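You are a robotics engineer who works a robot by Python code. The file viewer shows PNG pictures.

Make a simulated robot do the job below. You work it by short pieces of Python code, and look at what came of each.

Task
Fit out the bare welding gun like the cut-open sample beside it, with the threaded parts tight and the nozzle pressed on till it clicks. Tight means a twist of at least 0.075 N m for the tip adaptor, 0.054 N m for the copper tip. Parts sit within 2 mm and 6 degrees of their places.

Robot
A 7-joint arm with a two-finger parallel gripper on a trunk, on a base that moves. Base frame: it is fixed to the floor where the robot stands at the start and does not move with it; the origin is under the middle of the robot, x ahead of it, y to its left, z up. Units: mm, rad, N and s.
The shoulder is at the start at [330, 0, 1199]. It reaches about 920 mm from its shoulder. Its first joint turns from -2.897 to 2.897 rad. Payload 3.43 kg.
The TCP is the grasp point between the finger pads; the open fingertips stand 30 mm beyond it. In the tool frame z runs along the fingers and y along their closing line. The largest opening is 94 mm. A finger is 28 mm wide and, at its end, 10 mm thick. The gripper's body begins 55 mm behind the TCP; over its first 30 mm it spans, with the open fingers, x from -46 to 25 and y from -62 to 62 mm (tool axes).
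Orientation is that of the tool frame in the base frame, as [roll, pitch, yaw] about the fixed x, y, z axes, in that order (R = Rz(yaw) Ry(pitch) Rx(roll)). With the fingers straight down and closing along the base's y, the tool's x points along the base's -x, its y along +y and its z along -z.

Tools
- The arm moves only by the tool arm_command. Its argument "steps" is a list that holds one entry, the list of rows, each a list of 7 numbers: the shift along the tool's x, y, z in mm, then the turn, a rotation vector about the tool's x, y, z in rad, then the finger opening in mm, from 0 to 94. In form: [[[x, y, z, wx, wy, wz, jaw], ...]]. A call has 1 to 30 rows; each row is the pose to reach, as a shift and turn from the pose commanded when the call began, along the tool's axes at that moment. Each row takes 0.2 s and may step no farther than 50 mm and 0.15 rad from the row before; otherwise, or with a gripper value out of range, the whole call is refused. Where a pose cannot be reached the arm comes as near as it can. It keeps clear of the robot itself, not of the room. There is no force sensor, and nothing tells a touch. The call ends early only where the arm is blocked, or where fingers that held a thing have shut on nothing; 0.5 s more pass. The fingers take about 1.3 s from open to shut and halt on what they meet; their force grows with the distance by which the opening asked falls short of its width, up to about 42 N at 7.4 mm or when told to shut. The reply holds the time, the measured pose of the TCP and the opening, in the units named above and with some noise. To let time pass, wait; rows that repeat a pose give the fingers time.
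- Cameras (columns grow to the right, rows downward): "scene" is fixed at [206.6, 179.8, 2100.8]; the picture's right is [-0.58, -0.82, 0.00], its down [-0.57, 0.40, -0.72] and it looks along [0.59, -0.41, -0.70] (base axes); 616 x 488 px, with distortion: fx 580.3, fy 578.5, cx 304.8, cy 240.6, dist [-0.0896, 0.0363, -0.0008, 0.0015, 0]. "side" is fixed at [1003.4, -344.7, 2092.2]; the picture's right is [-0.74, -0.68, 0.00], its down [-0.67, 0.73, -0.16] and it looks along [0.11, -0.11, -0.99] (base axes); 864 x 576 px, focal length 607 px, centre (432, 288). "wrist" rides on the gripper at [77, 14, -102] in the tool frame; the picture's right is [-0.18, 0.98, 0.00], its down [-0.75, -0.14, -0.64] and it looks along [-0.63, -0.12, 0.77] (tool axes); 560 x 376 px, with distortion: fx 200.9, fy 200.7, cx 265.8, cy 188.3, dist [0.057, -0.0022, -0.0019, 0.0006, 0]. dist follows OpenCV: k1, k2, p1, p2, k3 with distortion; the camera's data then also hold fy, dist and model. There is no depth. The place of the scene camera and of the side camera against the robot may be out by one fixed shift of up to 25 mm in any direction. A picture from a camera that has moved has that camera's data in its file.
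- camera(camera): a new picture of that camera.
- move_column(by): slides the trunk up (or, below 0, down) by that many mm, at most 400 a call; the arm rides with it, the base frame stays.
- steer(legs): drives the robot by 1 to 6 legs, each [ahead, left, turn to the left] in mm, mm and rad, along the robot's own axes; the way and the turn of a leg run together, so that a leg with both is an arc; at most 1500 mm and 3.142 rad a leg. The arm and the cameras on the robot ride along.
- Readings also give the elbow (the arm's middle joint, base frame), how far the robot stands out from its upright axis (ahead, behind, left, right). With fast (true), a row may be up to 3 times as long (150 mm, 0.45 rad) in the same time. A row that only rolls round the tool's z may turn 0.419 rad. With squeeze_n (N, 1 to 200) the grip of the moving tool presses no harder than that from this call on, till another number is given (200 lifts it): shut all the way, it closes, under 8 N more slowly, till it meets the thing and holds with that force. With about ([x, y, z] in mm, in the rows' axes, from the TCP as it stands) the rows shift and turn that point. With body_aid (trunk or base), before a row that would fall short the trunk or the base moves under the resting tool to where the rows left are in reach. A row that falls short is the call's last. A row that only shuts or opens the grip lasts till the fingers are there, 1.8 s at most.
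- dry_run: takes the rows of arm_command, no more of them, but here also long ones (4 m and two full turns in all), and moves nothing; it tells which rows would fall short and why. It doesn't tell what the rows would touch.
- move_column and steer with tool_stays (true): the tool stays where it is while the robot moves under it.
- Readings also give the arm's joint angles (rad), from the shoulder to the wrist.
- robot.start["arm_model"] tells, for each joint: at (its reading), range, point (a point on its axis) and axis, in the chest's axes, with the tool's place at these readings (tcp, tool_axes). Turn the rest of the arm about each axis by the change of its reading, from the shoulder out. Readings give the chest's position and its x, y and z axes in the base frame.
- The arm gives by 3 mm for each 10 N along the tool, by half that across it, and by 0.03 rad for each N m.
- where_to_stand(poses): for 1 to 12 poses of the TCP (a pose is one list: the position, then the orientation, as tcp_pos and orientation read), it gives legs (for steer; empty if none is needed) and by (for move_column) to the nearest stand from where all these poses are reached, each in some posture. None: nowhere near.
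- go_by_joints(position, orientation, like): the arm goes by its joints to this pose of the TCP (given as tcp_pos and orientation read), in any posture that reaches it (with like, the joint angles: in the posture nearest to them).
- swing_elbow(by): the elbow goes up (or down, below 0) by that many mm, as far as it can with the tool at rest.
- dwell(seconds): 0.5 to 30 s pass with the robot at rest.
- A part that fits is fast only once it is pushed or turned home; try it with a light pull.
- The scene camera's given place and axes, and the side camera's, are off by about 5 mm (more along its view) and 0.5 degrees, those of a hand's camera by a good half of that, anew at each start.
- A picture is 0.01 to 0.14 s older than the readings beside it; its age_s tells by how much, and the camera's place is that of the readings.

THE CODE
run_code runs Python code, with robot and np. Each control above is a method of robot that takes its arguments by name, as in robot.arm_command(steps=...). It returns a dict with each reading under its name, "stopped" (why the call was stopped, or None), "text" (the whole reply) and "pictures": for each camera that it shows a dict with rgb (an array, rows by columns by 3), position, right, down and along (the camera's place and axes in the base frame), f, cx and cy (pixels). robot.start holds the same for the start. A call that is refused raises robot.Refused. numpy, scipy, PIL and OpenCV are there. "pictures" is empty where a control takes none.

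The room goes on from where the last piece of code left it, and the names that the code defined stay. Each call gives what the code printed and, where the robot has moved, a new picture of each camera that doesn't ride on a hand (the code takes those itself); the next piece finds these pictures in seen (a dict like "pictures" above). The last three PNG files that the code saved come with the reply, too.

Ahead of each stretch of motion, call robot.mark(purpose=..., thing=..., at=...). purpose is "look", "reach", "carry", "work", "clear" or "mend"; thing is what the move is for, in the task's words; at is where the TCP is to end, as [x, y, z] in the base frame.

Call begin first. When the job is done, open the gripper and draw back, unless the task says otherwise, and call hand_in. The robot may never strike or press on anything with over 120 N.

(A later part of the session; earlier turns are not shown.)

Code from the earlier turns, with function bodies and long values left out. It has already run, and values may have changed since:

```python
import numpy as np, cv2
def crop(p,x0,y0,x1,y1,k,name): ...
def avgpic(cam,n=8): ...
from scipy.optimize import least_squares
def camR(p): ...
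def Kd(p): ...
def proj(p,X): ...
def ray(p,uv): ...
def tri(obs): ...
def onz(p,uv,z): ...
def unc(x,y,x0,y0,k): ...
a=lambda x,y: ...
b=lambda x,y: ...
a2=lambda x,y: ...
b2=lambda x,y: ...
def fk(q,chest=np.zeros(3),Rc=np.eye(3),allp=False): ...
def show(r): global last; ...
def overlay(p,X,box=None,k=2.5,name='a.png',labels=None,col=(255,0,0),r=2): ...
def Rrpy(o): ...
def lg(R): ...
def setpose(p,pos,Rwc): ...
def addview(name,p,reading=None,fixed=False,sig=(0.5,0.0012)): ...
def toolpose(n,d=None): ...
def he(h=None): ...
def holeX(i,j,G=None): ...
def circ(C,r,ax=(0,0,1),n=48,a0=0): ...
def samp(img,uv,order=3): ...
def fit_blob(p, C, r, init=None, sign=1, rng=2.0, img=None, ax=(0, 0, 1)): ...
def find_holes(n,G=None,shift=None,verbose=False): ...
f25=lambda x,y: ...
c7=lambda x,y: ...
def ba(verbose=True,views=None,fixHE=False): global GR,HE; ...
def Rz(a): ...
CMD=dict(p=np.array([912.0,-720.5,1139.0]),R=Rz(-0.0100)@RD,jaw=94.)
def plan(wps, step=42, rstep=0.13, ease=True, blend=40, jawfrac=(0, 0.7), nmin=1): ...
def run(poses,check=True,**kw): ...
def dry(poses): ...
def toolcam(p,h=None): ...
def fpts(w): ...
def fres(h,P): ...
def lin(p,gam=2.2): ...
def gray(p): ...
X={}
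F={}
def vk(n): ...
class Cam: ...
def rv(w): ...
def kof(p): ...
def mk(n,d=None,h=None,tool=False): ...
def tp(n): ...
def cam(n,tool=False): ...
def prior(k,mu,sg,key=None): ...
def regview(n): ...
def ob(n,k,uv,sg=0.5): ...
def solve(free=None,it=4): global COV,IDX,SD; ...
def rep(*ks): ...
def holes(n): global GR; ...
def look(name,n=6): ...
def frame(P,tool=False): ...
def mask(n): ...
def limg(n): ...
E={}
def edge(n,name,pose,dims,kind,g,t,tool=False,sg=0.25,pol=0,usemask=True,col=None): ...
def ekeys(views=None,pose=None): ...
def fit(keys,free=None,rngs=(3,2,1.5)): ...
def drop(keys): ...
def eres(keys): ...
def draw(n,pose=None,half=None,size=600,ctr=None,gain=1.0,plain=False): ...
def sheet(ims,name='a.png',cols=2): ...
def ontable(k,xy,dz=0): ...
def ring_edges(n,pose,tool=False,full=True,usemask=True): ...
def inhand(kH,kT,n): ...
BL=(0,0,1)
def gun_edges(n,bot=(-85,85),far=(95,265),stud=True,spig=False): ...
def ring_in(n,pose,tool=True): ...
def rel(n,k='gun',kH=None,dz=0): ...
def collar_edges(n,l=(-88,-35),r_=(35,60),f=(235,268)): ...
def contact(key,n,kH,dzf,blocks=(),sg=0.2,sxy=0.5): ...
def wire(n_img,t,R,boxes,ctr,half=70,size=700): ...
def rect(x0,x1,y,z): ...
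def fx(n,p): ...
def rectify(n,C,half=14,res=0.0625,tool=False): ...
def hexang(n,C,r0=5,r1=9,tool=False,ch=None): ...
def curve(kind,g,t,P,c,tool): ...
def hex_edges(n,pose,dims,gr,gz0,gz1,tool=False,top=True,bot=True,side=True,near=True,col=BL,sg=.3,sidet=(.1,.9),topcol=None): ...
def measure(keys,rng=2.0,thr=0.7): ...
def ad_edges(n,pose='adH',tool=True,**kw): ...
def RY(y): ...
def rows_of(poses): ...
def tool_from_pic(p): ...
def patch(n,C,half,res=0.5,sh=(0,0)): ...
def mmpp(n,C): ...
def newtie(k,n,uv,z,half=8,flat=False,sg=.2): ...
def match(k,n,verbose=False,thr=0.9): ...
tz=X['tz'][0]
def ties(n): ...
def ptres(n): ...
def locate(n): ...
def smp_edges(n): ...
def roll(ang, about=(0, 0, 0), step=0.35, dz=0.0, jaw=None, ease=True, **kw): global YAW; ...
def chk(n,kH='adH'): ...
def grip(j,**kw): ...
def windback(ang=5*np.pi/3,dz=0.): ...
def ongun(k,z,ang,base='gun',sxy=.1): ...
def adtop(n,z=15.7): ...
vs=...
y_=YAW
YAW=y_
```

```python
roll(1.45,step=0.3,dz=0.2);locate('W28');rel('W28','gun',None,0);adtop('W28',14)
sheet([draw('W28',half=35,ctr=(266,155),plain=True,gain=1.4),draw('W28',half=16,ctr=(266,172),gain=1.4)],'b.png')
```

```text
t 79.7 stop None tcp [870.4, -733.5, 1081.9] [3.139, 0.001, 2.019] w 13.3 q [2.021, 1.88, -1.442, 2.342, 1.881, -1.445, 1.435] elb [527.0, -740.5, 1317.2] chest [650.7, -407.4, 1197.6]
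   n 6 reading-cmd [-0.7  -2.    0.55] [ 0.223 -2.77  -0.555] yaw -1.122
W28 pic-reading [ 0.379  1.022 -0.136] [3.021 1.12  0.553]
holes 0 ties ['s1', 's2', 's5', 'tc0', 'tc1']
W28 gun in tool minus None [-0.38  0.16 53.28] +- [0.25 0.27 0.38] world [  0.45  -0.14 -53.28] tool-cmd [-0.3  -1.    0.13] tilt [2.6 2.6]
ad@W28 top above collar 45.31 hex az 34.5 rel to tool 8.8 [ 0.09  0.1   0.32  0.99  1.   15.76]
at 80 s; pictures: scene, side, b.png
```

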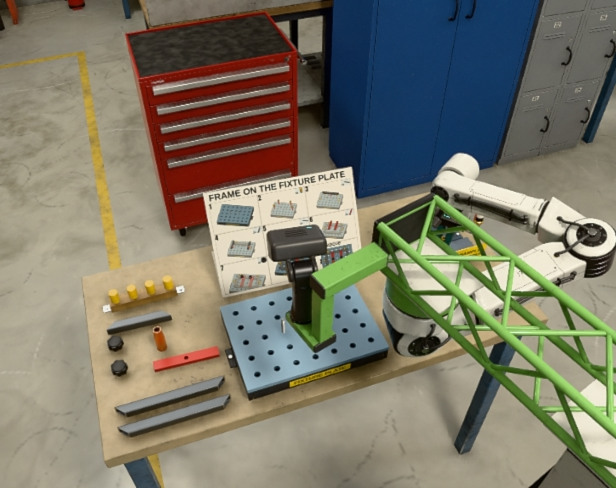

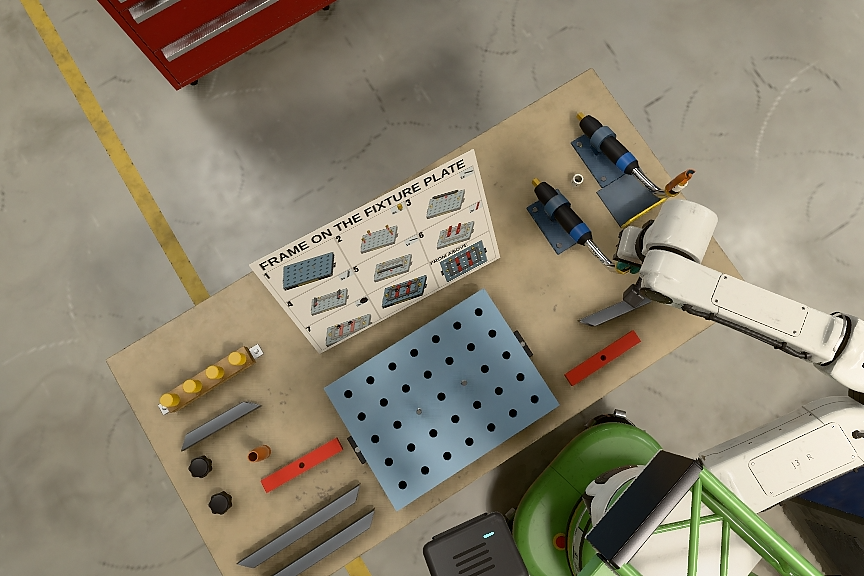

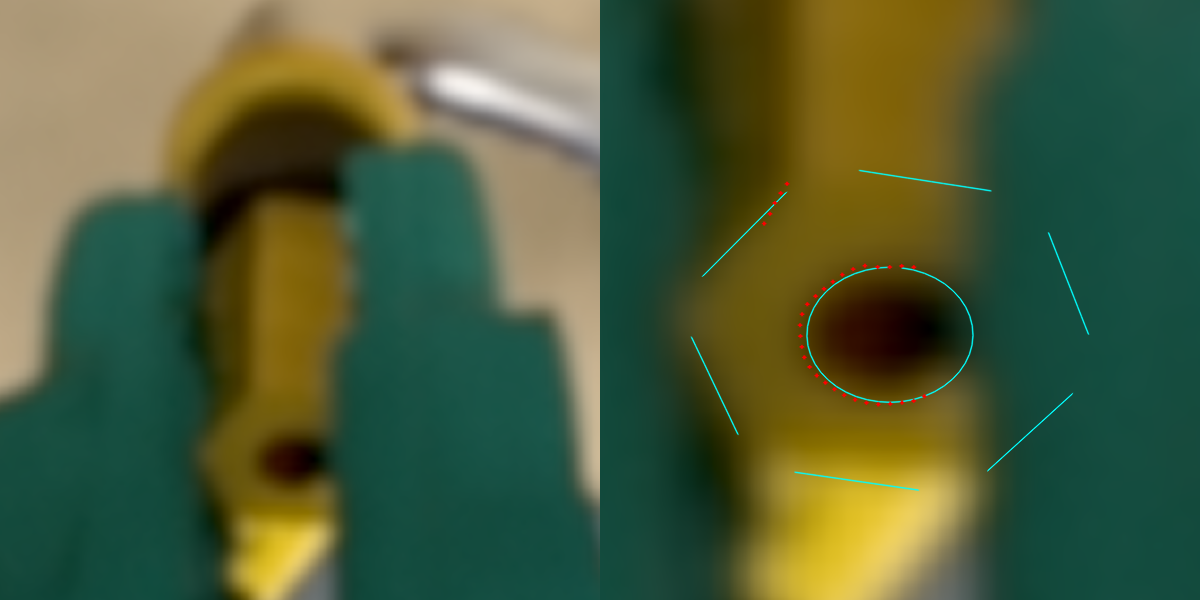

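```python
grip(0,squeeze_n=40);roll(0.6,step=0.2);locate('W29');rel('W29','gun',None,0);adtop('W29',14)
sheet([draw('W29',half=35,ctr=(266,155),plain=True,gain=1.4),draw('W29',half=16,ctr=(266,172),gain=1.4)],'b.png')
C=X['gun'][:3]+[0,0,44.8]
sheet([(255*(rectify(n,C)/255)**.7).astype(np.uint8) for n in['W27','W28','W29']],'a.png',3)
```

```text
t 80.2 stop None tcp [870.4, -733.5, 1081.9] [3.137, 0.001, 2.019] w 12.9 q [2.019, 1.88, -1.442, 2.342, 1.883, -1.445, 1.436] elb [527.0, -740.5, 1317.2] chest [650.7, -407.4, 1197.6]
   n 1 reading-cmd [-0.7  -2.    0.55] [ 1.09  -4.572 -0.554] trunk [-394.0, 216.0]
t 81.5 stop None tcp [870.7, -734.0, 1081.8] [-3.14, -0.003, 1.418] w 13.4 q [2.019, 1.885, -1.445, 2.339, 1.887, -1.438, 2.032] elb [528.3, -738.3, 1317.9] chest [650.7, -407.6, 1197.5]
   n 4 reading-cmd [-0.4  -2.5   0.45] [ 3.207  1.12  -1.554] yaw -1.722
W29 pic-reading [-1.352  0.957 -1.073] [ 1.32  -1.707 -0.223]
holes 0 ties ['bar2']
W29 gun in tool minus None [ 0.27  0.29 52.75] +- [0.27 0.33 0.47] world [  0.38   0.44 -52.75] tool-cmd [-0.23 -1.57 -0.39] tilt [1.  4.2]
ad@W29 top above collar 44.97 hex az 72.1 rel to tool 20.8 [ 0.09  0.1   0.28  0.99  1.   10.2 ]
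at 81 s; pictures: scene, side, b.png, a.png
```

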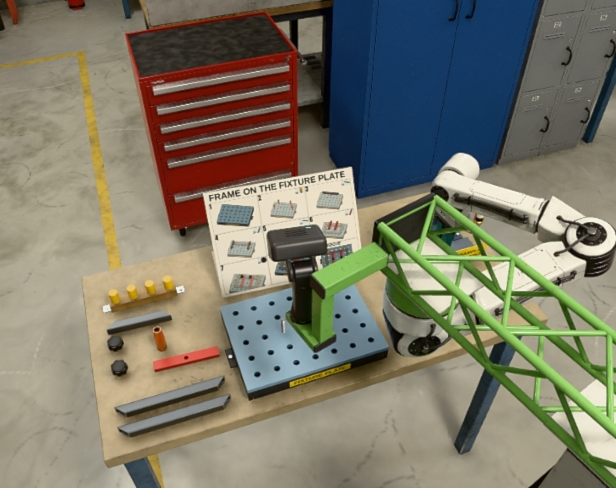

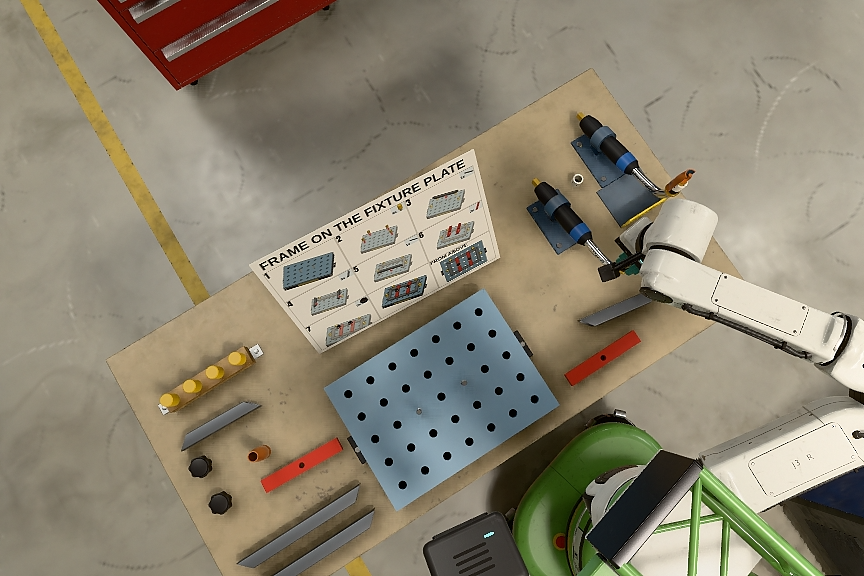

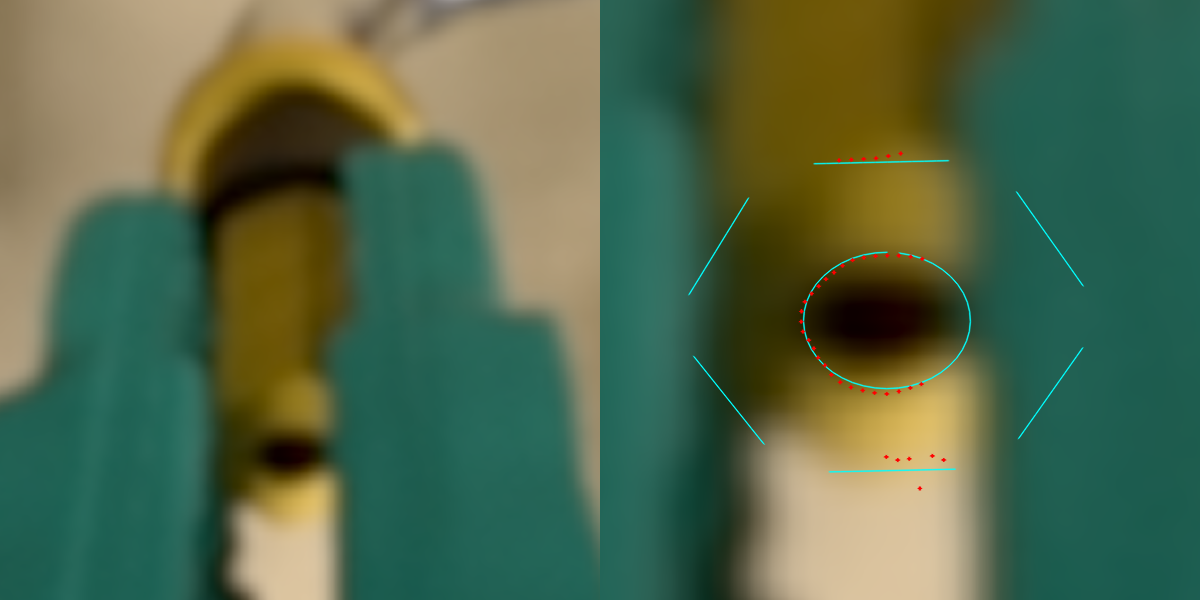

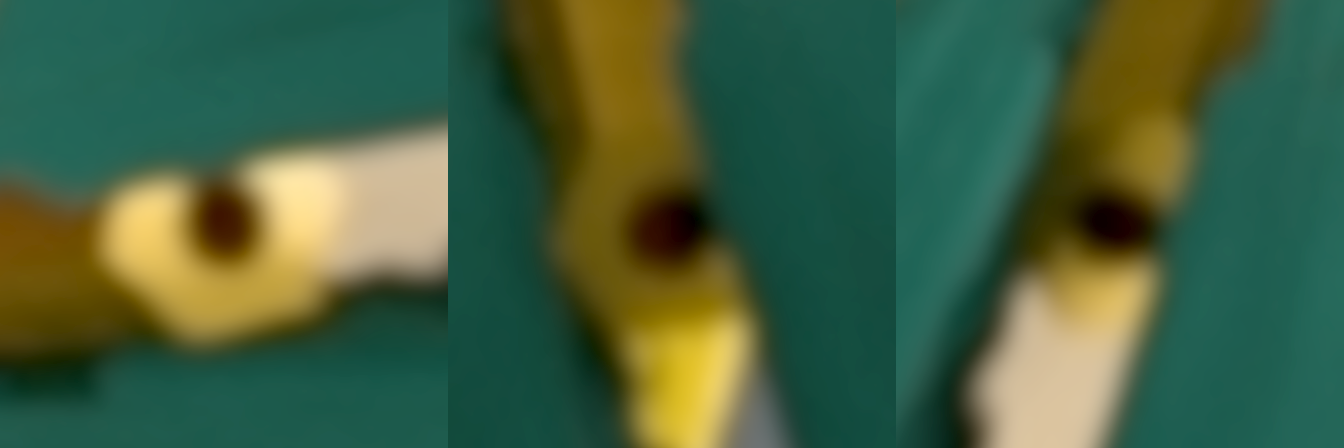

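```python
def freeze_old(keep=()):
    pass
ontable('dfT',X['diff top'][:2]);X['dfD']=np.array([10.7,8.2,23.7]);prior('dfD',X['dfD'],[.3,.6,1])
def df_top(n,pose='dfT',tool=False,**kw):
    edge(n,'far',pose,'dfD','arc',lambda D:(D[0],D[2]),(95,265),col=(0,-.3,-1),tool=tool,**kw);edge(n,'in',pose,'dfD','arc',lambda D:(D[1],D[2]),(0,352),pol=1,tool=tool,sg=.35,**kw)
vs=['S0','C0','W1','W5','W6','W7']
for n in vs: df_top(n)
fit(ekeys(pose='dfT'),free=['dfT','dfD']);rep('dfT','dfD');sheet([draw(n,'dfT',size=450,half=14) for n in vs],cols=3)
CH=np.array([650.4,-406.8,1199.]);RC=Rz(-0.0097)
def ik(p,R,ez,q0):
    def f(q):
        a_,b_,pts_=fk(q,CH,RC,True);return np.r_[a_-p,lg(b_@R.T)*300,(pts_[3,2]-ez)*.3]
    return least_squares(f,q0).x
def segd(A,B,P): t=np.clip((P-A)@(B-A)/((B-A)@(B-A)),0,1);return np.linalg.norm(A+t*(B-A)-P)
def clear(q,gz=45):
    pts_=fk(q,CH,RC,True)[2];ax=(pts_[4]-pts_[3]);q=np.array(q,float);q2=q.copy();q2[4]+=np.pi;end=(pts_[5]+fk(q2,CH,RC,True)[2][5])/2
    return {nm:[round(segd(A,B,P)) for A,B in[(pts_[1],pts_[3]),(pts_[3],pts_[4]),(pts_[4],end),(end,pts_[5])]] for nm,P in[('gun',X['gun'][:3]+[0,0,gz]),('sample',X['smp'][:3]+[0,0,78])]}
for ez in(1130,1170,1220,1280):
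    q=ik(np.r_[X['dfT'][:2],899],RY(-1.83),ez,last['joint angles']);print(ez,q.round(2),clear(q))
```

```text
dfT [1043.75 -864.1   858.43   -0.05    0.03] +- [0.32 0.27 0.15 1.   1.  ]
dfD [10.99  7.03 24.4 ] +- [0.16 0.16 0.49]
1130 [ 1.49  1.39 -1.62  1.5   1.39 -1.51  1.85] {'gun': [171, 98, 80, 187], 'sample': [231, 130, 105, 153]}
1170 [ 1.48  1.51 -1.76  1.51  1.52 -1.37  1.86] {'gun': [185, 116, 96, 186], 'sample': [232, 131, 105, 153]}
1220 [ 1.43  1.66 -1.95  1.51  1.7  -1.2   1.85] {'gun': [204, 139, 115, 186], 'sample': [241, 144, 116, 153]}
1280 [ 1.3   1.85 -2.24  1.49  1.98 -0.96  1.78] {'gun': [229, 169, 140, 191], 'sample': [265, 175, 140, 153]}
at 81 s; pictures: a.png
```

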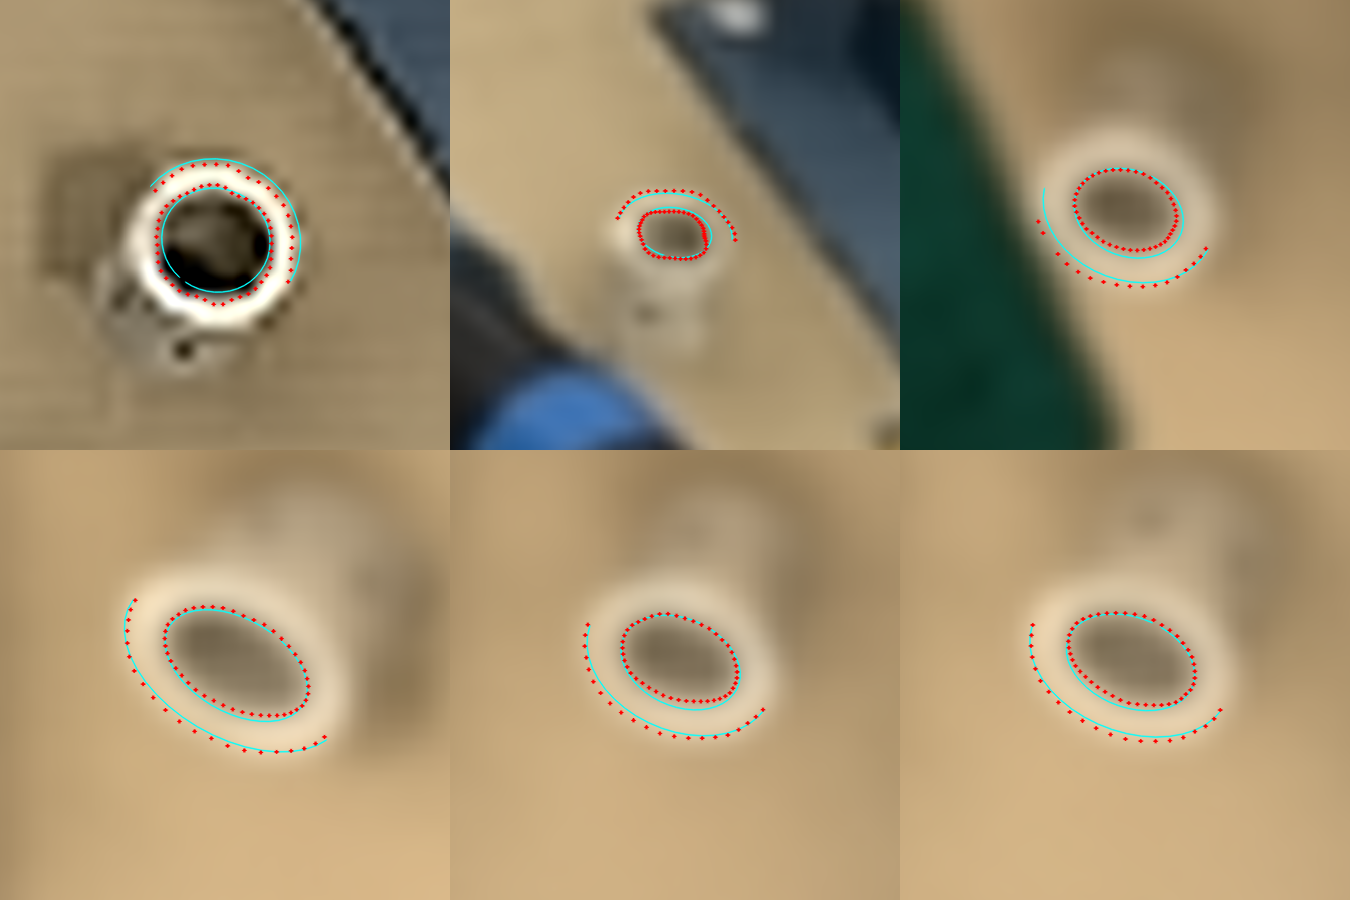

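```python
robot.mark(purpose='clear',thing='tip adaptor',at=[871,-732,1081])
grip(25,squeeze_n=15)
D0=np.array([1043.8,-863.0])
pl=plan([([871.1,-731.5,1128],None),([1030,-852,1065],RY(-1.83)),(np.r_[D0,985],None),(np.r_[D0,932],None,38)],step=38,blend=35);d=dry(pl);print(np.array([p[0] for p in pl]).round(0).tolist())
if 'every row' in d['text']:
    robot.mark(purpose='reach',thing='white gas diffuser',at=[1044,-864,897])
    run(pl);YAW=-1.83;print(clear(last['joint angles']));locate('W30')
    overlay(cam('W30'),[X[k] for k in('b1','b2','b3','b4','diff top','plate c1','plate2 c1')]);df_top('W30');sheet([draw('W30',half=30,ctr=(266,145)),draw('W30',half=30,ctr=(266,145),plain=True)],'b.png')
```

```text
t 82.2 stop None tcp [870.3, -732.9, 1080.1] [3.141, -0.003, 1.416] w 25.2 q [2.023, 1.887, -1.445, 2.342, 1.887, -1.436, 2.035] elb [526.4, -738.9, 1318.3] chest [650.6, -407.5, 1197.6]
   n 1 reading-cmd [-0.8  -1.4  -1.25] [ 2.875 -1.043 -3.557] trunk [-394.0, 216.0]
dry: every row is in reach
[[871.0, -732.0, 1093.0], [872.0, -732.0, 1115.0], [890.0, -746.0, 1121.0], [917.0, -766.0, 1110.0], [944.0, -786.0, 1099.0], [971.0, -807.0, 1089.0], [998.0, -827.0, 1078.0], [1021.0, -845.0, 1063.0], [1035.0, -856.0, 1037.0], [1041.0, -860.0, 1003.0], [1044.0, -863.0, 968.0], [1044.0, -863.0, 944.0], [1044.0, -863.0, 932.0]]
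t 85.3 stop None tcp [1044.2, -863.6, 931.8] [-3.14, 0.001, 1.315] w 38.2 q [1.482, 1.569, -1.737, 1.527, 1.578, -1.407, 1.862] elb [718.5, -773.4, 1191.5] chest [650.0, -405.9, 1195.9]
   n 13 reading-cmd [ 0.4 -0.6 -0.2] [-0.561  1.795  3.407] trunk [-394.0, 216.0]
{'gun': [199, 136, 117, 195], 'sample': [240, 142, 116, 156]}
W30 pic-reading [-0.898  0.276 -1.876] [ 3.04   1.675 -1.839]
holes 0 ties ['s2']
at 85 s; pictures: scene, side, a.png, b.png
```

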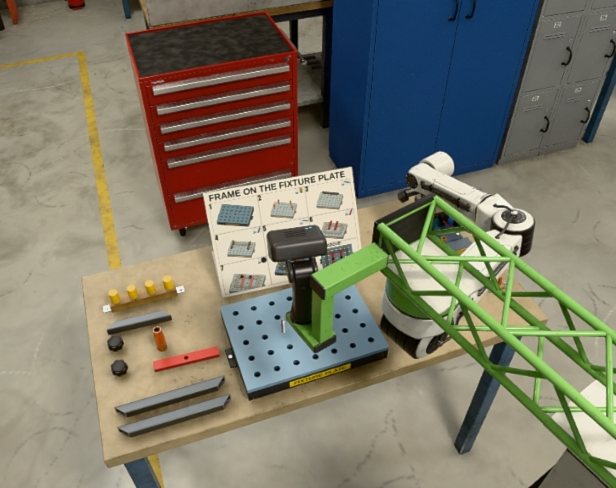

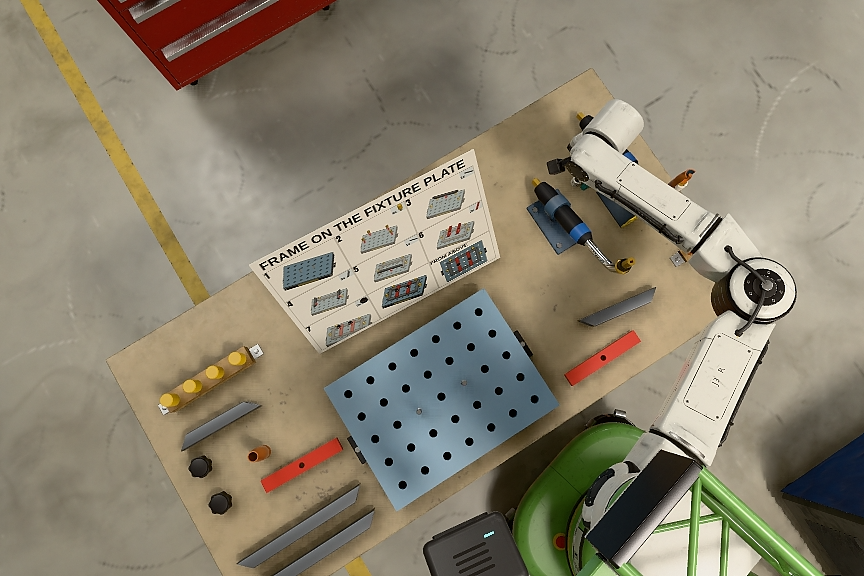

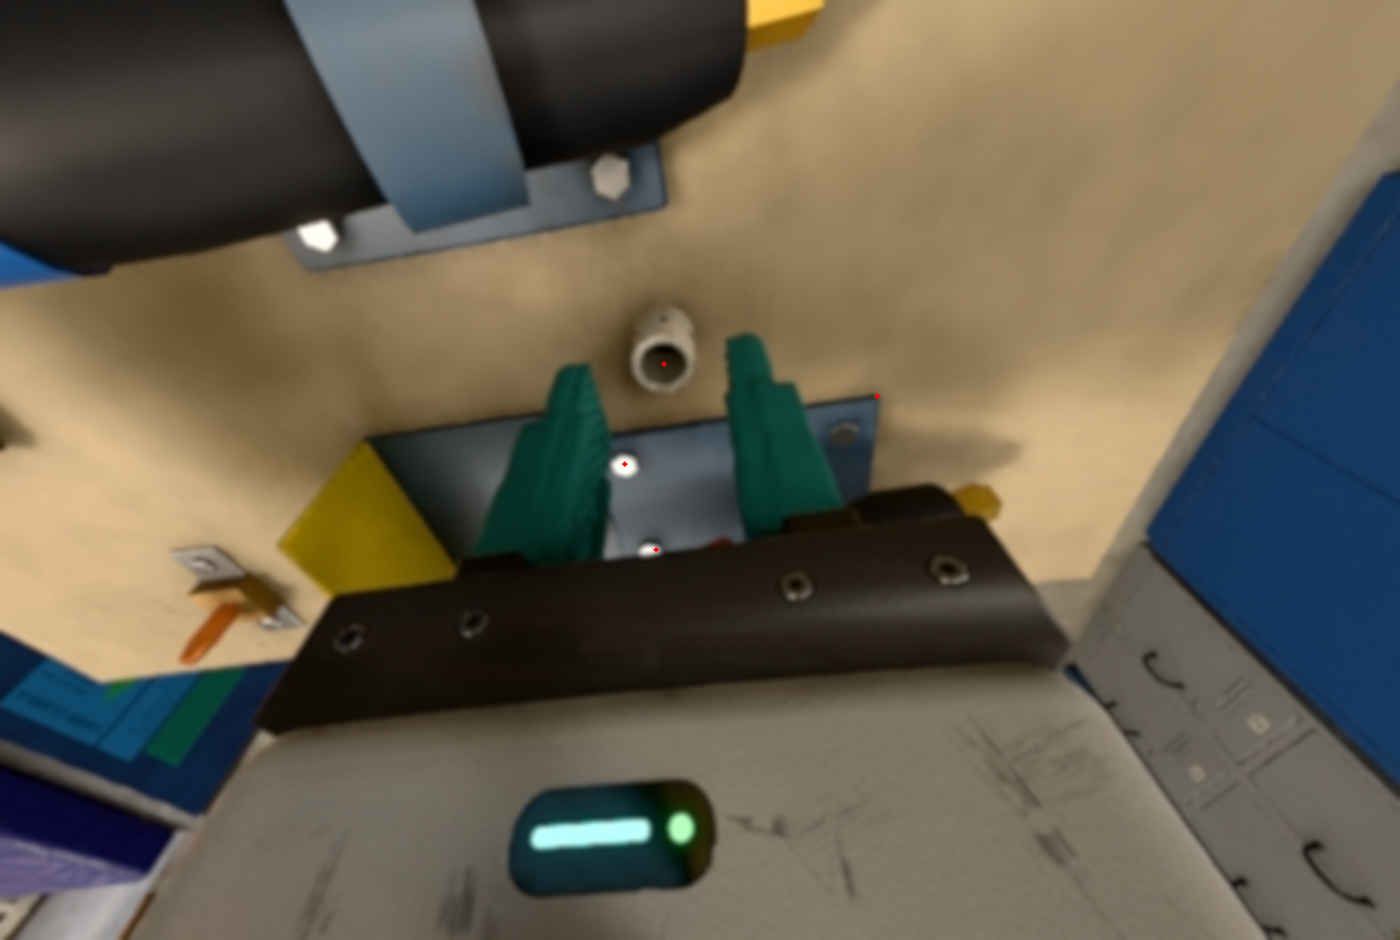

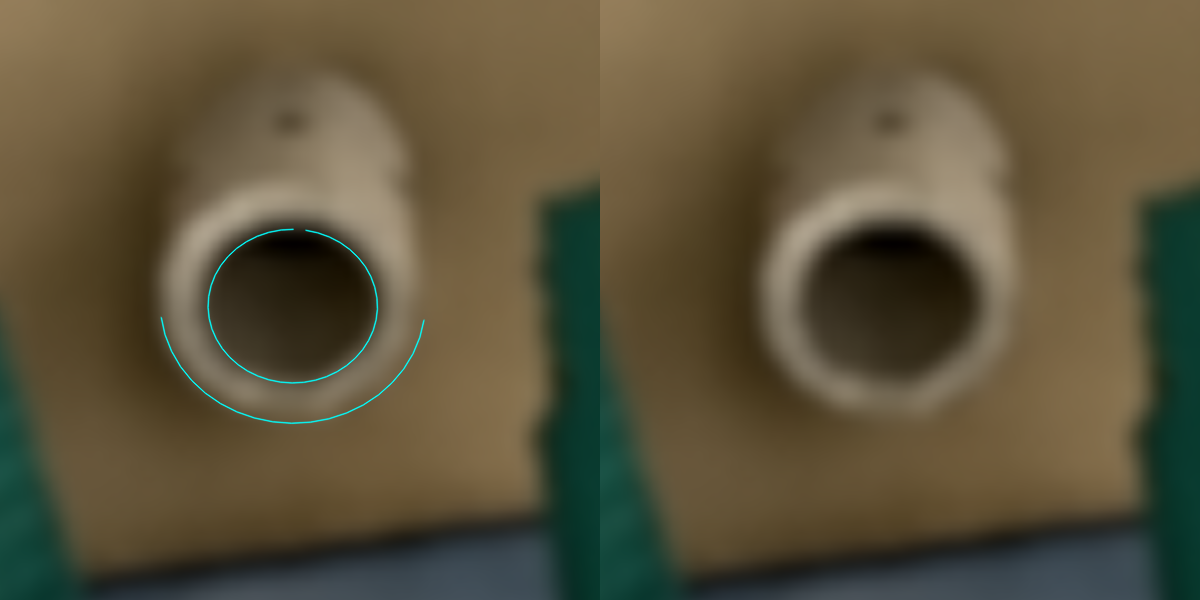

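```python
X['dfDlo']=X['dfD'].copy();X['dfD']=np.array([10.7,8.0,23.8]);F['dflo']=(['dfDlo','dfD'],lambda a_,b_:(a_-b_)/[1,1,.05],False)
for k in ekeys(pose='dfT'):
    if k[0]!='W30': E[k]['dims']='dfDlo'
edge('W30','bot','dfT','dfD','arc',lambda D:(D[0],0),(-85,85),col=(0,0,-1),sg=.4)
for s_ in 'LR': edge('W30',s_,'dfT','dfD',s_,lambda D:(D[0],0,D[0],D[2]),(.1,.9),col=(0,0,-1),sg=.4)
ob('W30','b3',f25(624,465),.4);ob('W30','plate2 c1',f25(879,397));ob('W30','sign bl',f25(367,439));ob('W30','tip top',f25(188,660),.6)
newtie('gb1','W30',f25(609,176),tz+7,7,sg=.3);newtie('gb2','W30',f25(845,434),tz+7,7,sg=.3);newtie('gc1','W30',f25(666,206),tz+3,6,sg=.3);newtie('gc2','W30',f25(309,269),tz+3,6,sg=.3);newtie('gc3','W30',f25(879,397),tz+3,6,sg=.3);newtie('gc4','W30',f25(367,439),tz+1,6,sg=.3)
fit(ekeys(pose='dfT'));rep('dfT','dfD','v:W30','tz');eres(ekeys(['W30']));o=rel('W30','dfT')
def oncyl(n,uv,C,r):
    p=cam(n);v=ray(p,uv);w=p['position'][:2]-C[:2];A=v[:2]@v[:2];B=w@v[:2];t=(-B-np.sqrt(B*B-A*(w@w-r*r)))/A;return p['position']+t*v-C[:3]
print('loose hole',oncyl('W30',(266+(289-300)/10,145+(122-300)/10),X['dfT'],10.6))
print('sample hole',oncyl('W6',unc(573,342,0,90,10),X['smp'],10.6),oncyl('W1',unc(712,321,10,105,10),X['smp'],10.6),X['smpD'])
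sheet([draw('W30',half=30,ctr=(266,145))],cols=1)
```

```text
dfT [1043.73 -864.11  858.61   -0.07    0.16] +- [0.26 0.24 0.54 1.   1.  ]
dfD [10.25  7.86 23.73] +- [0.09 0.1  0.37]
v:W30 [ 0.2  -0.32 -0.03  0.33 -0.16  0.3 ] +- [0.31 0.26 0.38 1.18 1.04 0.99]
tz [858.57] +- [0.53]
   ('W30', 'dfT', 'far') 21 mean -0.02 sd 0.20
   ('W30', 'dfT', 'in') 44 mean 0.02 sd 0.21
   ('W30', 'dfT', 'bot') 19 mean 0.17 sd 0.37
   ('W30', 'dfT', 'L') 10 mean 0.60 sd 0.50
   ('W30', 'dfT', 'R') 11 mean 0.10 sd 0.38
W30 dfT in tool minus None [-0.41  0.06 72.22] +- [0.27 0.12 0.64] world [ -0.22  -0.32 -72.22] tool-cmd [ 0.16 -0.79 -1.17] tilt [-2.5  1.3]
loose hole [ 4.419  9.635 11.895]
sample hole [-7.462  7.528 26.443] [-7.555  7.435 26.167] [10.427 14.608 37.414  7.5   41.    74.955  2.6   77.11  10.414]
at 85 s; pictures: a.png
```

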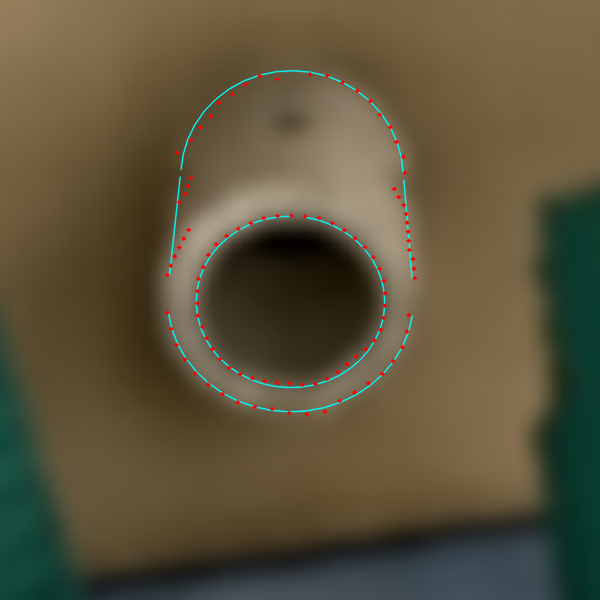

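```python
pg=CMD['p']+np.array([-0.2,-0.2,-34.7])
pl=plan([(pg,None)],step=25)+[(pg,CMD['R'],0.)]
r=run(pl,squeeze_n=15);locate('W31')
t4,R4=tp('W31');X['dfH']=np.r_[R4.T@(X['dfT'][:3]-t4),0,0];print(X['dfH']);inhand('dfH','dfT','W31')
df_top('W31','dfH',True);edge('W31','bot','dfH','dfD','arc',lambda D:(D[0],0),(-85,85),col=(0,0,-1),sg=.4,tool=True)
fit(ekeys(['W31']));rep('dfH','dfD','v:W31');eres(ekeys(['W31']));rel('W31','dfT','dfH')
sheet([draw('W31',half=35,ctr=(266,160)),draw('W31',half=35,ctr=(266,160),plain=True,gain=1.3)])
```

```text
t 88.5 stop None tcp [1043.0, -865.0, 895.7] [-3.138, -0.001, 1.318] w 20.4 q [1.468, 1.513, -1.782, 1.496, 1.531, -1.36, 1.854] elb [720.1, -770.7, 1173.6] chest [649.8, -406.9, 1201.0]
   n 5 reading-cmd [-0.6 -1.8 -1.6] [1.877 3.222 6.409] trunk [-394.0, 216.0]
W31 pic-reading [-1.095  0.605  1.938] [ 1.13   1.748 -1.238]
holes 0 ties ['gb1', 'gc1', 'gc2', 'gc3', 'gc4']
[ 0.295  0.104 37.162  0.     0.   ]
dfH [ 0.07  0.41 37.5   6.85  6.17] +- [0.33 0.19 0.71 8.04 6.78]
dfD [10.23  7.92 23.93] +- [0.09 0.08 0.31]
v:W31 [ 0.87  0.29 -0.55 -0.05 -0.42 -0.31] +- [0.3  0.27 0.39 1.19 1.18 1.09]
   ('W31', 'dfH', 'far') 2 mean -0.18 sd 0.23
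   ('W31', 'dfH', 'in') 29 mean -0.12 sd 0.36
   ('W31', 'dfH', 'bot') 12 mean 0.09 sd 0.39
W31 dfT in tool minus dfH [ 0.26 -0.22  0.02] +- [0.32 0.27 0.29] world [-0.15  0.31 -0.02] tool-cmd [-0.28 -1.21 -1.18] tilt [-3.7  2.4]
at 89 s; pictures: scene, side, a.png
```

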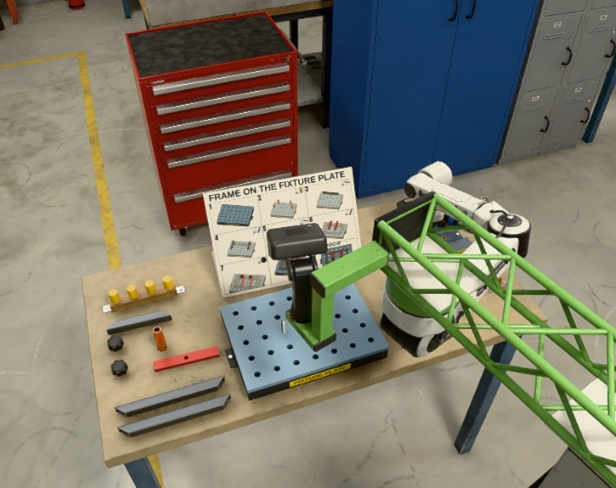

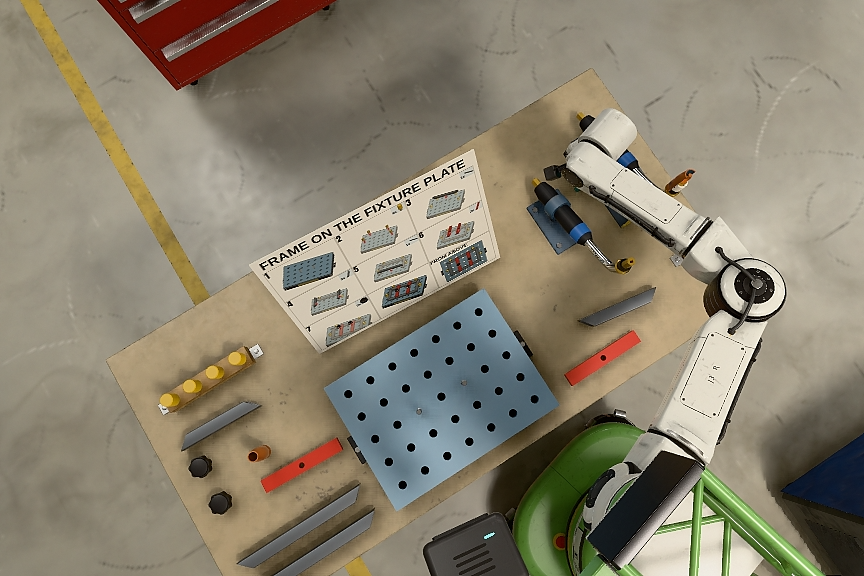

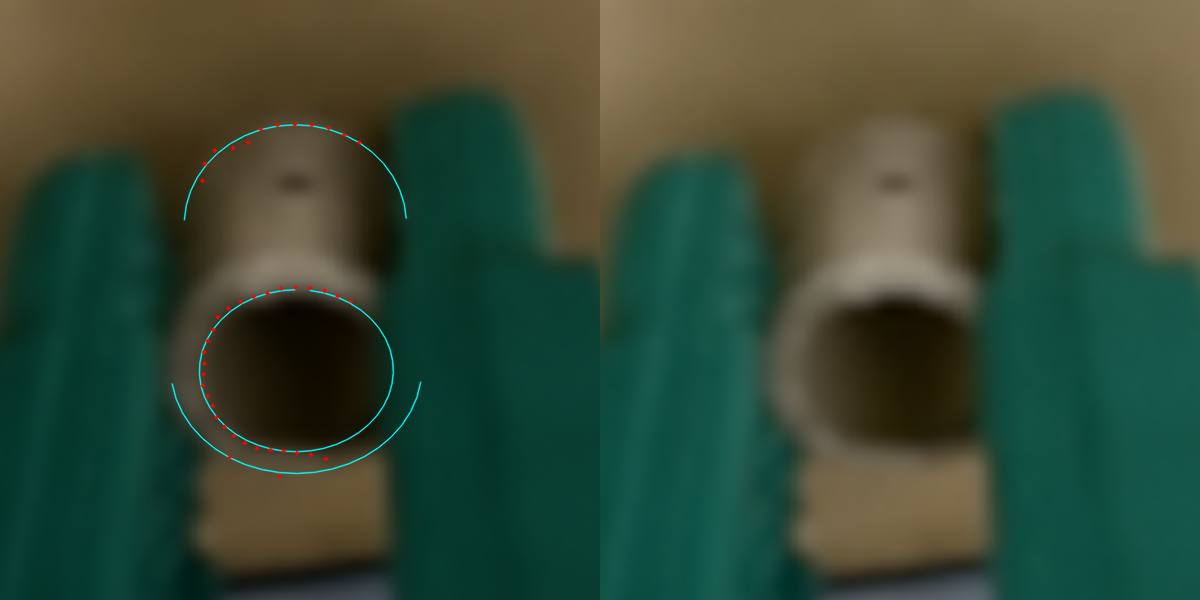

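```python
robot.mark(purpose='carry',thing='white gas diffuser',at=[871,-732,1080])
pl=plan([(CMD['p']+[0,0,135],None),([985,-812,1135],RY(-0.95)),([872,-732.5,1146],RY(0.33)),([871.1,-731.7,1115],None)],step=38,rstep=0.145,blend=35);d=dry(pl);print(np.array([p[0] for p in pl]).round(0).tolist())
if 'every row' in d['text']:
    run(pl);YAW=0.33;locate('W32')
    df_top('W32','dfH',True);edge('W32','bot','dfH','dfD','arc',lambda D:(D[0],0),(-85,85),col=(0,0,-1),sg=.4,tool=True);edge('W32','cb1','gun','gunD','arc',lambda D:(D[0],-D[1]),(-88,-35),col=BL)
    measure(ekeys(['W32']));eres(ekeys(['W32']));rel('W32','gun','dfH',44.8)
    sheet([draw('W32',half=40,ctr=(266,145),size=700),draw('W32',half=40,ctr=(266,145),plain=True,size=700)])
```

```text
dry: every row is in reach
[[1044.0, -863.0, 910.0], [1044.0, -863.0, 934.0], [1044.0, -863.0, 971.0], [1043.0, -863.0, 1007.0], [1040.0, -860.0, 1035.0], [1031.0, -853.0, 1054.0], [1022.0, -844.0, 1070.0], [1013.0, -836.0, 1086.0], [1003.0, -828.0, 1103.0], [994.0, -820.0, 1119.0], [984.0, -812.0, 1131.0], [973.0, -803.0, 1136.0], [960.0, -795.0, 1137.0], [948.0, -786.0, 1139.0], [936.0, -777.0, 1140.0], [923.0, -769.0, 1141.0], [911.0, -760.0, 1142.0], [899.0, -751.0, 1143.0], [886.0, -742.0, 1145.0], [874.0, -734.0, 1144.0], [871.0, -732.0, 1127.0], [871.0, -732.0, 1115.0]]
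t 93.3 stop None tcp [871.8, -733.5, 1114.7] [3.135, -0.003, -2.813] w 20.1 q [1.997, 1.77, -1.281, 2.306, 1.918, -1.648, 0.012] elb [529.8, -749.9, 1283.2] chest [650.0, -407.1, 1198.2]
   n 22 reading-cmd [ 0.7 -1.8 -0.3] [ 5.268  4.971 -1.417] trunk [-394.0, 216.0]
W32 pic-reading [-0.349  0.346 -0.56 ] [-2.12  -1.487  3.253]
holes 24 ties ['s1', 's3', 's4', 's5', 'gc1', 'gc3']
   ('W32', 'dfH', 'far') 2 mean -0.49 sd 0.19
   ('W32', 'dfH', 'in') 32 mean -0.01 sd 0.70
   ('W32', 'dfH', 'bot') 13 mean 0.12 sd 0.65
   ('W32', 'gun', 'cb1') 6 mean -0.04 sd 0.16
W32 gun in tool minus dfH [0.43 0.03 3.93] +- [0.15 0.15 0.18] world [-0.43 -0.1  -3.93] tool-cmd [ 0.68 -1.21 -0.45] tilt [-3.   4.1]
at 93 s; pictures: scene, side, a.png
```

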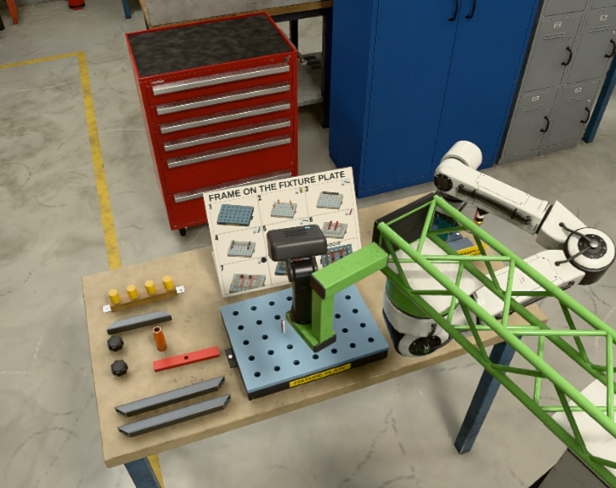

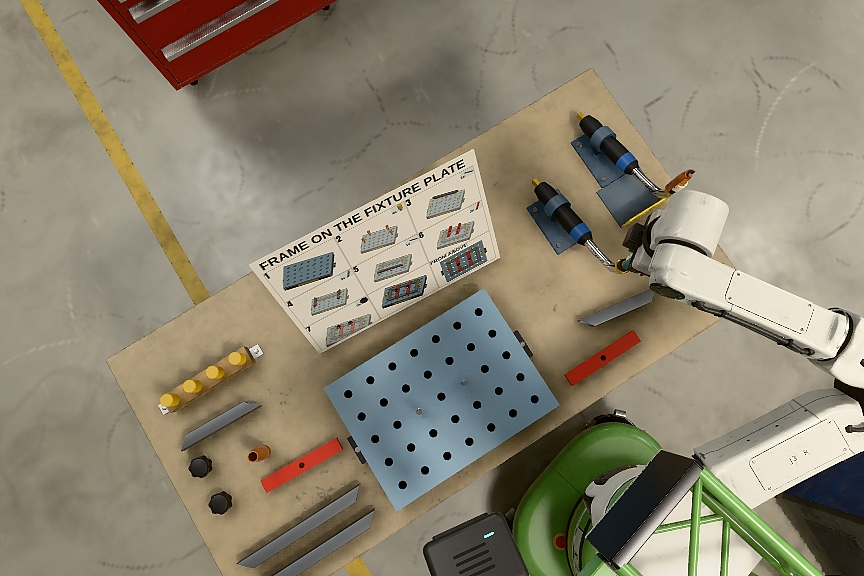

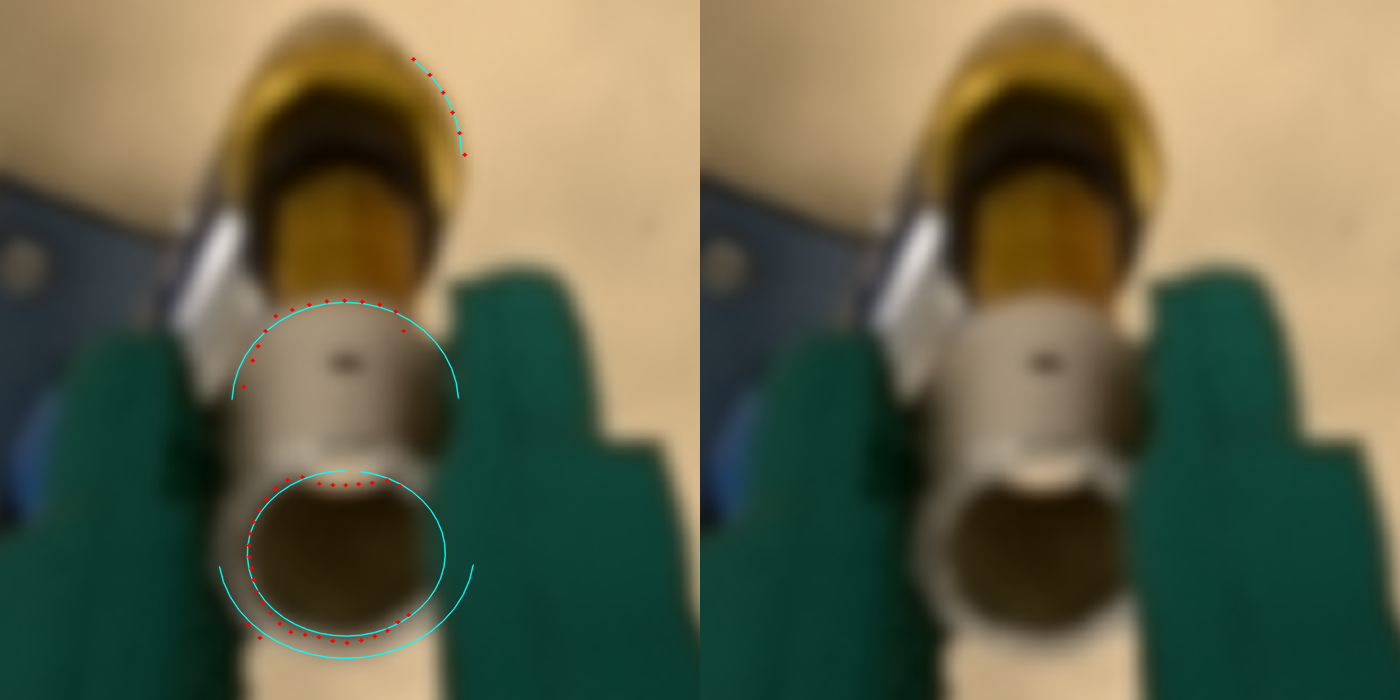

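```python
drop(ekeys(['W32'],'dfH'))
p0=CMD['p'].copy()+[-0.15,0,0];R0=CMD['R']
run([(p0+[0,0,-2.5],R0,0.),(p0+[0,0,-5],R0,0.),(p0+[0,0,-7.5],R0,0.)])
def dfchk(n):
    locate(n);df_top(n,'dfH',True);edge(n,'bot','dfH','dfD','arc',lambda D:(D[0],0),(-85,85),col=(0,0,-1),sg=.4,tool=True);o=rel(n,'gun','dfH',0)
    sheet([draw(n,half=40,ctr=(266,150),size=700),draw(n,half=40,ctr=(266,150),plain=True,size=700)]);return o
o=dfchk('W33')
```

```text
t 94.2 stop None tcp [871.5, -734.0, 1106.6] [3.135, -0.003, -2.813] w 20.1 q [1.997, 1.756, -1.299, 2.313, 1.897, -1.642, 0.014] elb [526.8, -752.0, 1279.0] chest [650.1, -407.2, 1198.1]
   n 3 reading-cmd [ 0.55 -2.3  -0.9 ] [ 5.268  4.971 -1.417] trunk [-394.0, 216.0]
W33 pic-reading [ 0.025 -1.316  0.39 ] [-1.277 -2.003  1.346]
holes 24 ties ['s1', 's3', 's4', 's5', 'gc3']
W33 gun in tool minus dfH [-0.17  0.44 40.64] +- [0.13 0.13 0.18] world [ -0.1    0.66 -40.64] tool-cmd [ 0.5  -1.99 -1.05] tilt [-3.   4.6]
at 94 s; pictures: scene, side, a.png
```

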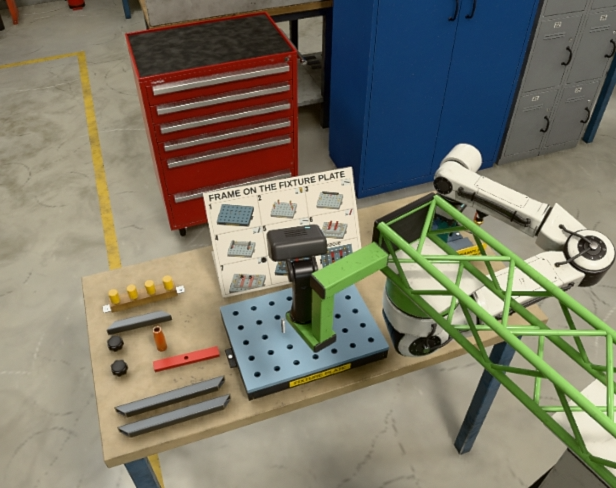

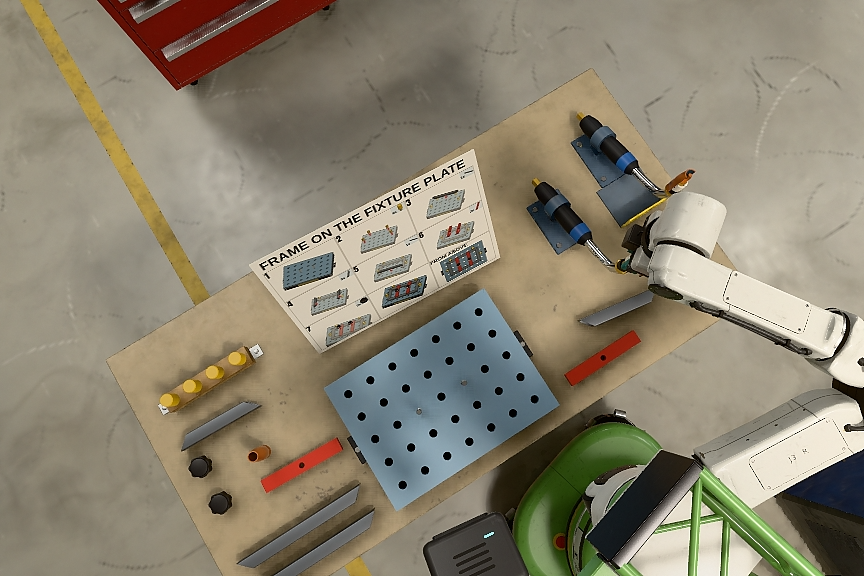

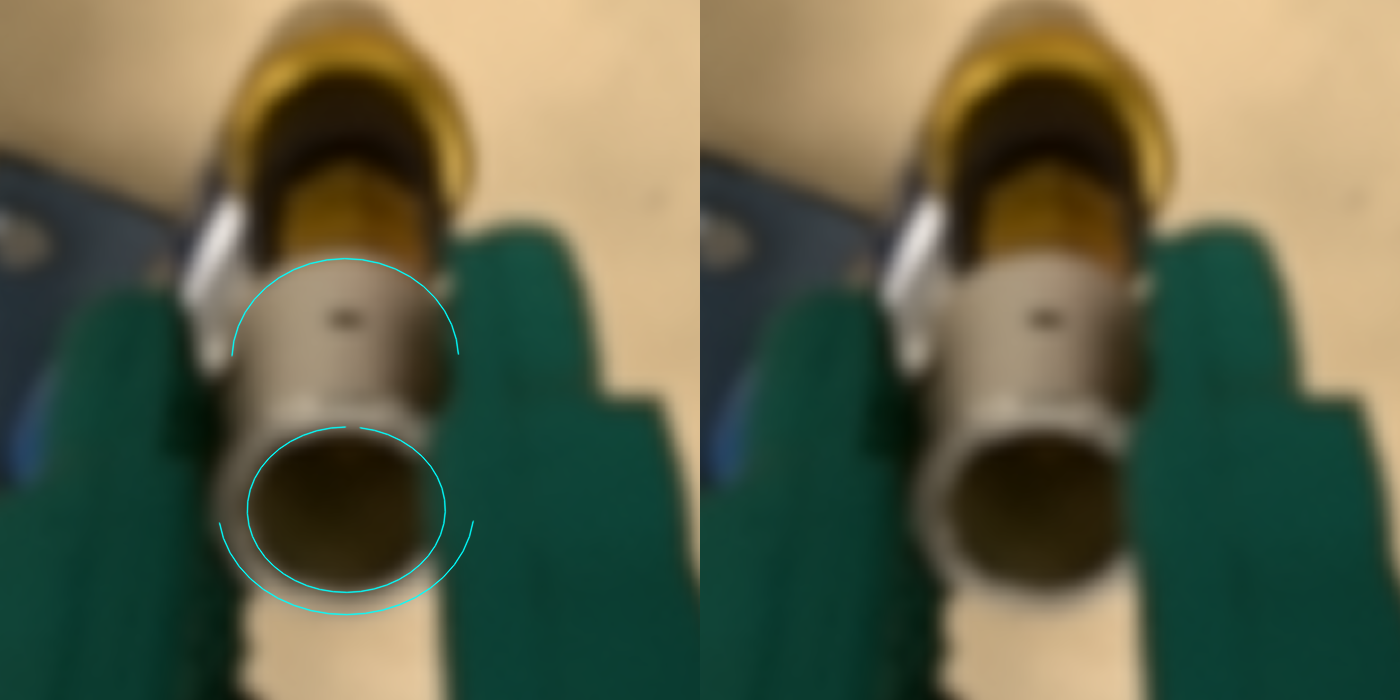

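```python
drop(ekeys(['W33'],'dfH'))
run(plan([([870.95,-731.4,1078],None)],step=8));o=dfchk('W34');drop(ekeys(['W34'],'dfH'))
sheet([draw(n,half=h,ctr=mk(n)(X['tip top']-[0,0,14])[0],plain=True,size=450) for n,h in[('S0',14),('C0',12),('W0',16),('W9',22),('W11',14),('W14',14),('W24',20),('W28',20),('W30',22)]],'b.png',cols=3)
```

```text
t 95.6 stop None tcp [870.8, -732.5, 1080.0] [3.137, -0.002, -2.813] w 20.1 q [1.998, 1.712, -1.358, 2.344, 1.824, -1.621, 0.026] elb [527.3, -751.7, 1260.0] chest [649.9, -407.1, 1198.3]
   n 6 reading-cmd [-0.15 -1.1   2.  ] [ 3.699  3.378 -1.412] trunk [-394.0, 216.0]
W34 pic-reading [ 0.272 -1.036  1.056] [-1.622 -2.797  1.025]
holes 21 ties ['s1', 's3', 's4', 's5', 'gc1', 'gc3']
W34 gun in tool minus dfH [-0.39 -0.33 14.32] +- [0.12 0.14 0.16] world [  0.46  -0.15 -14.32] tool-cmd [-0.14 -1.38  2.14] tilt [-1.   2.2]
at 96 s; pictures: scene, side, a.png, b.png
```

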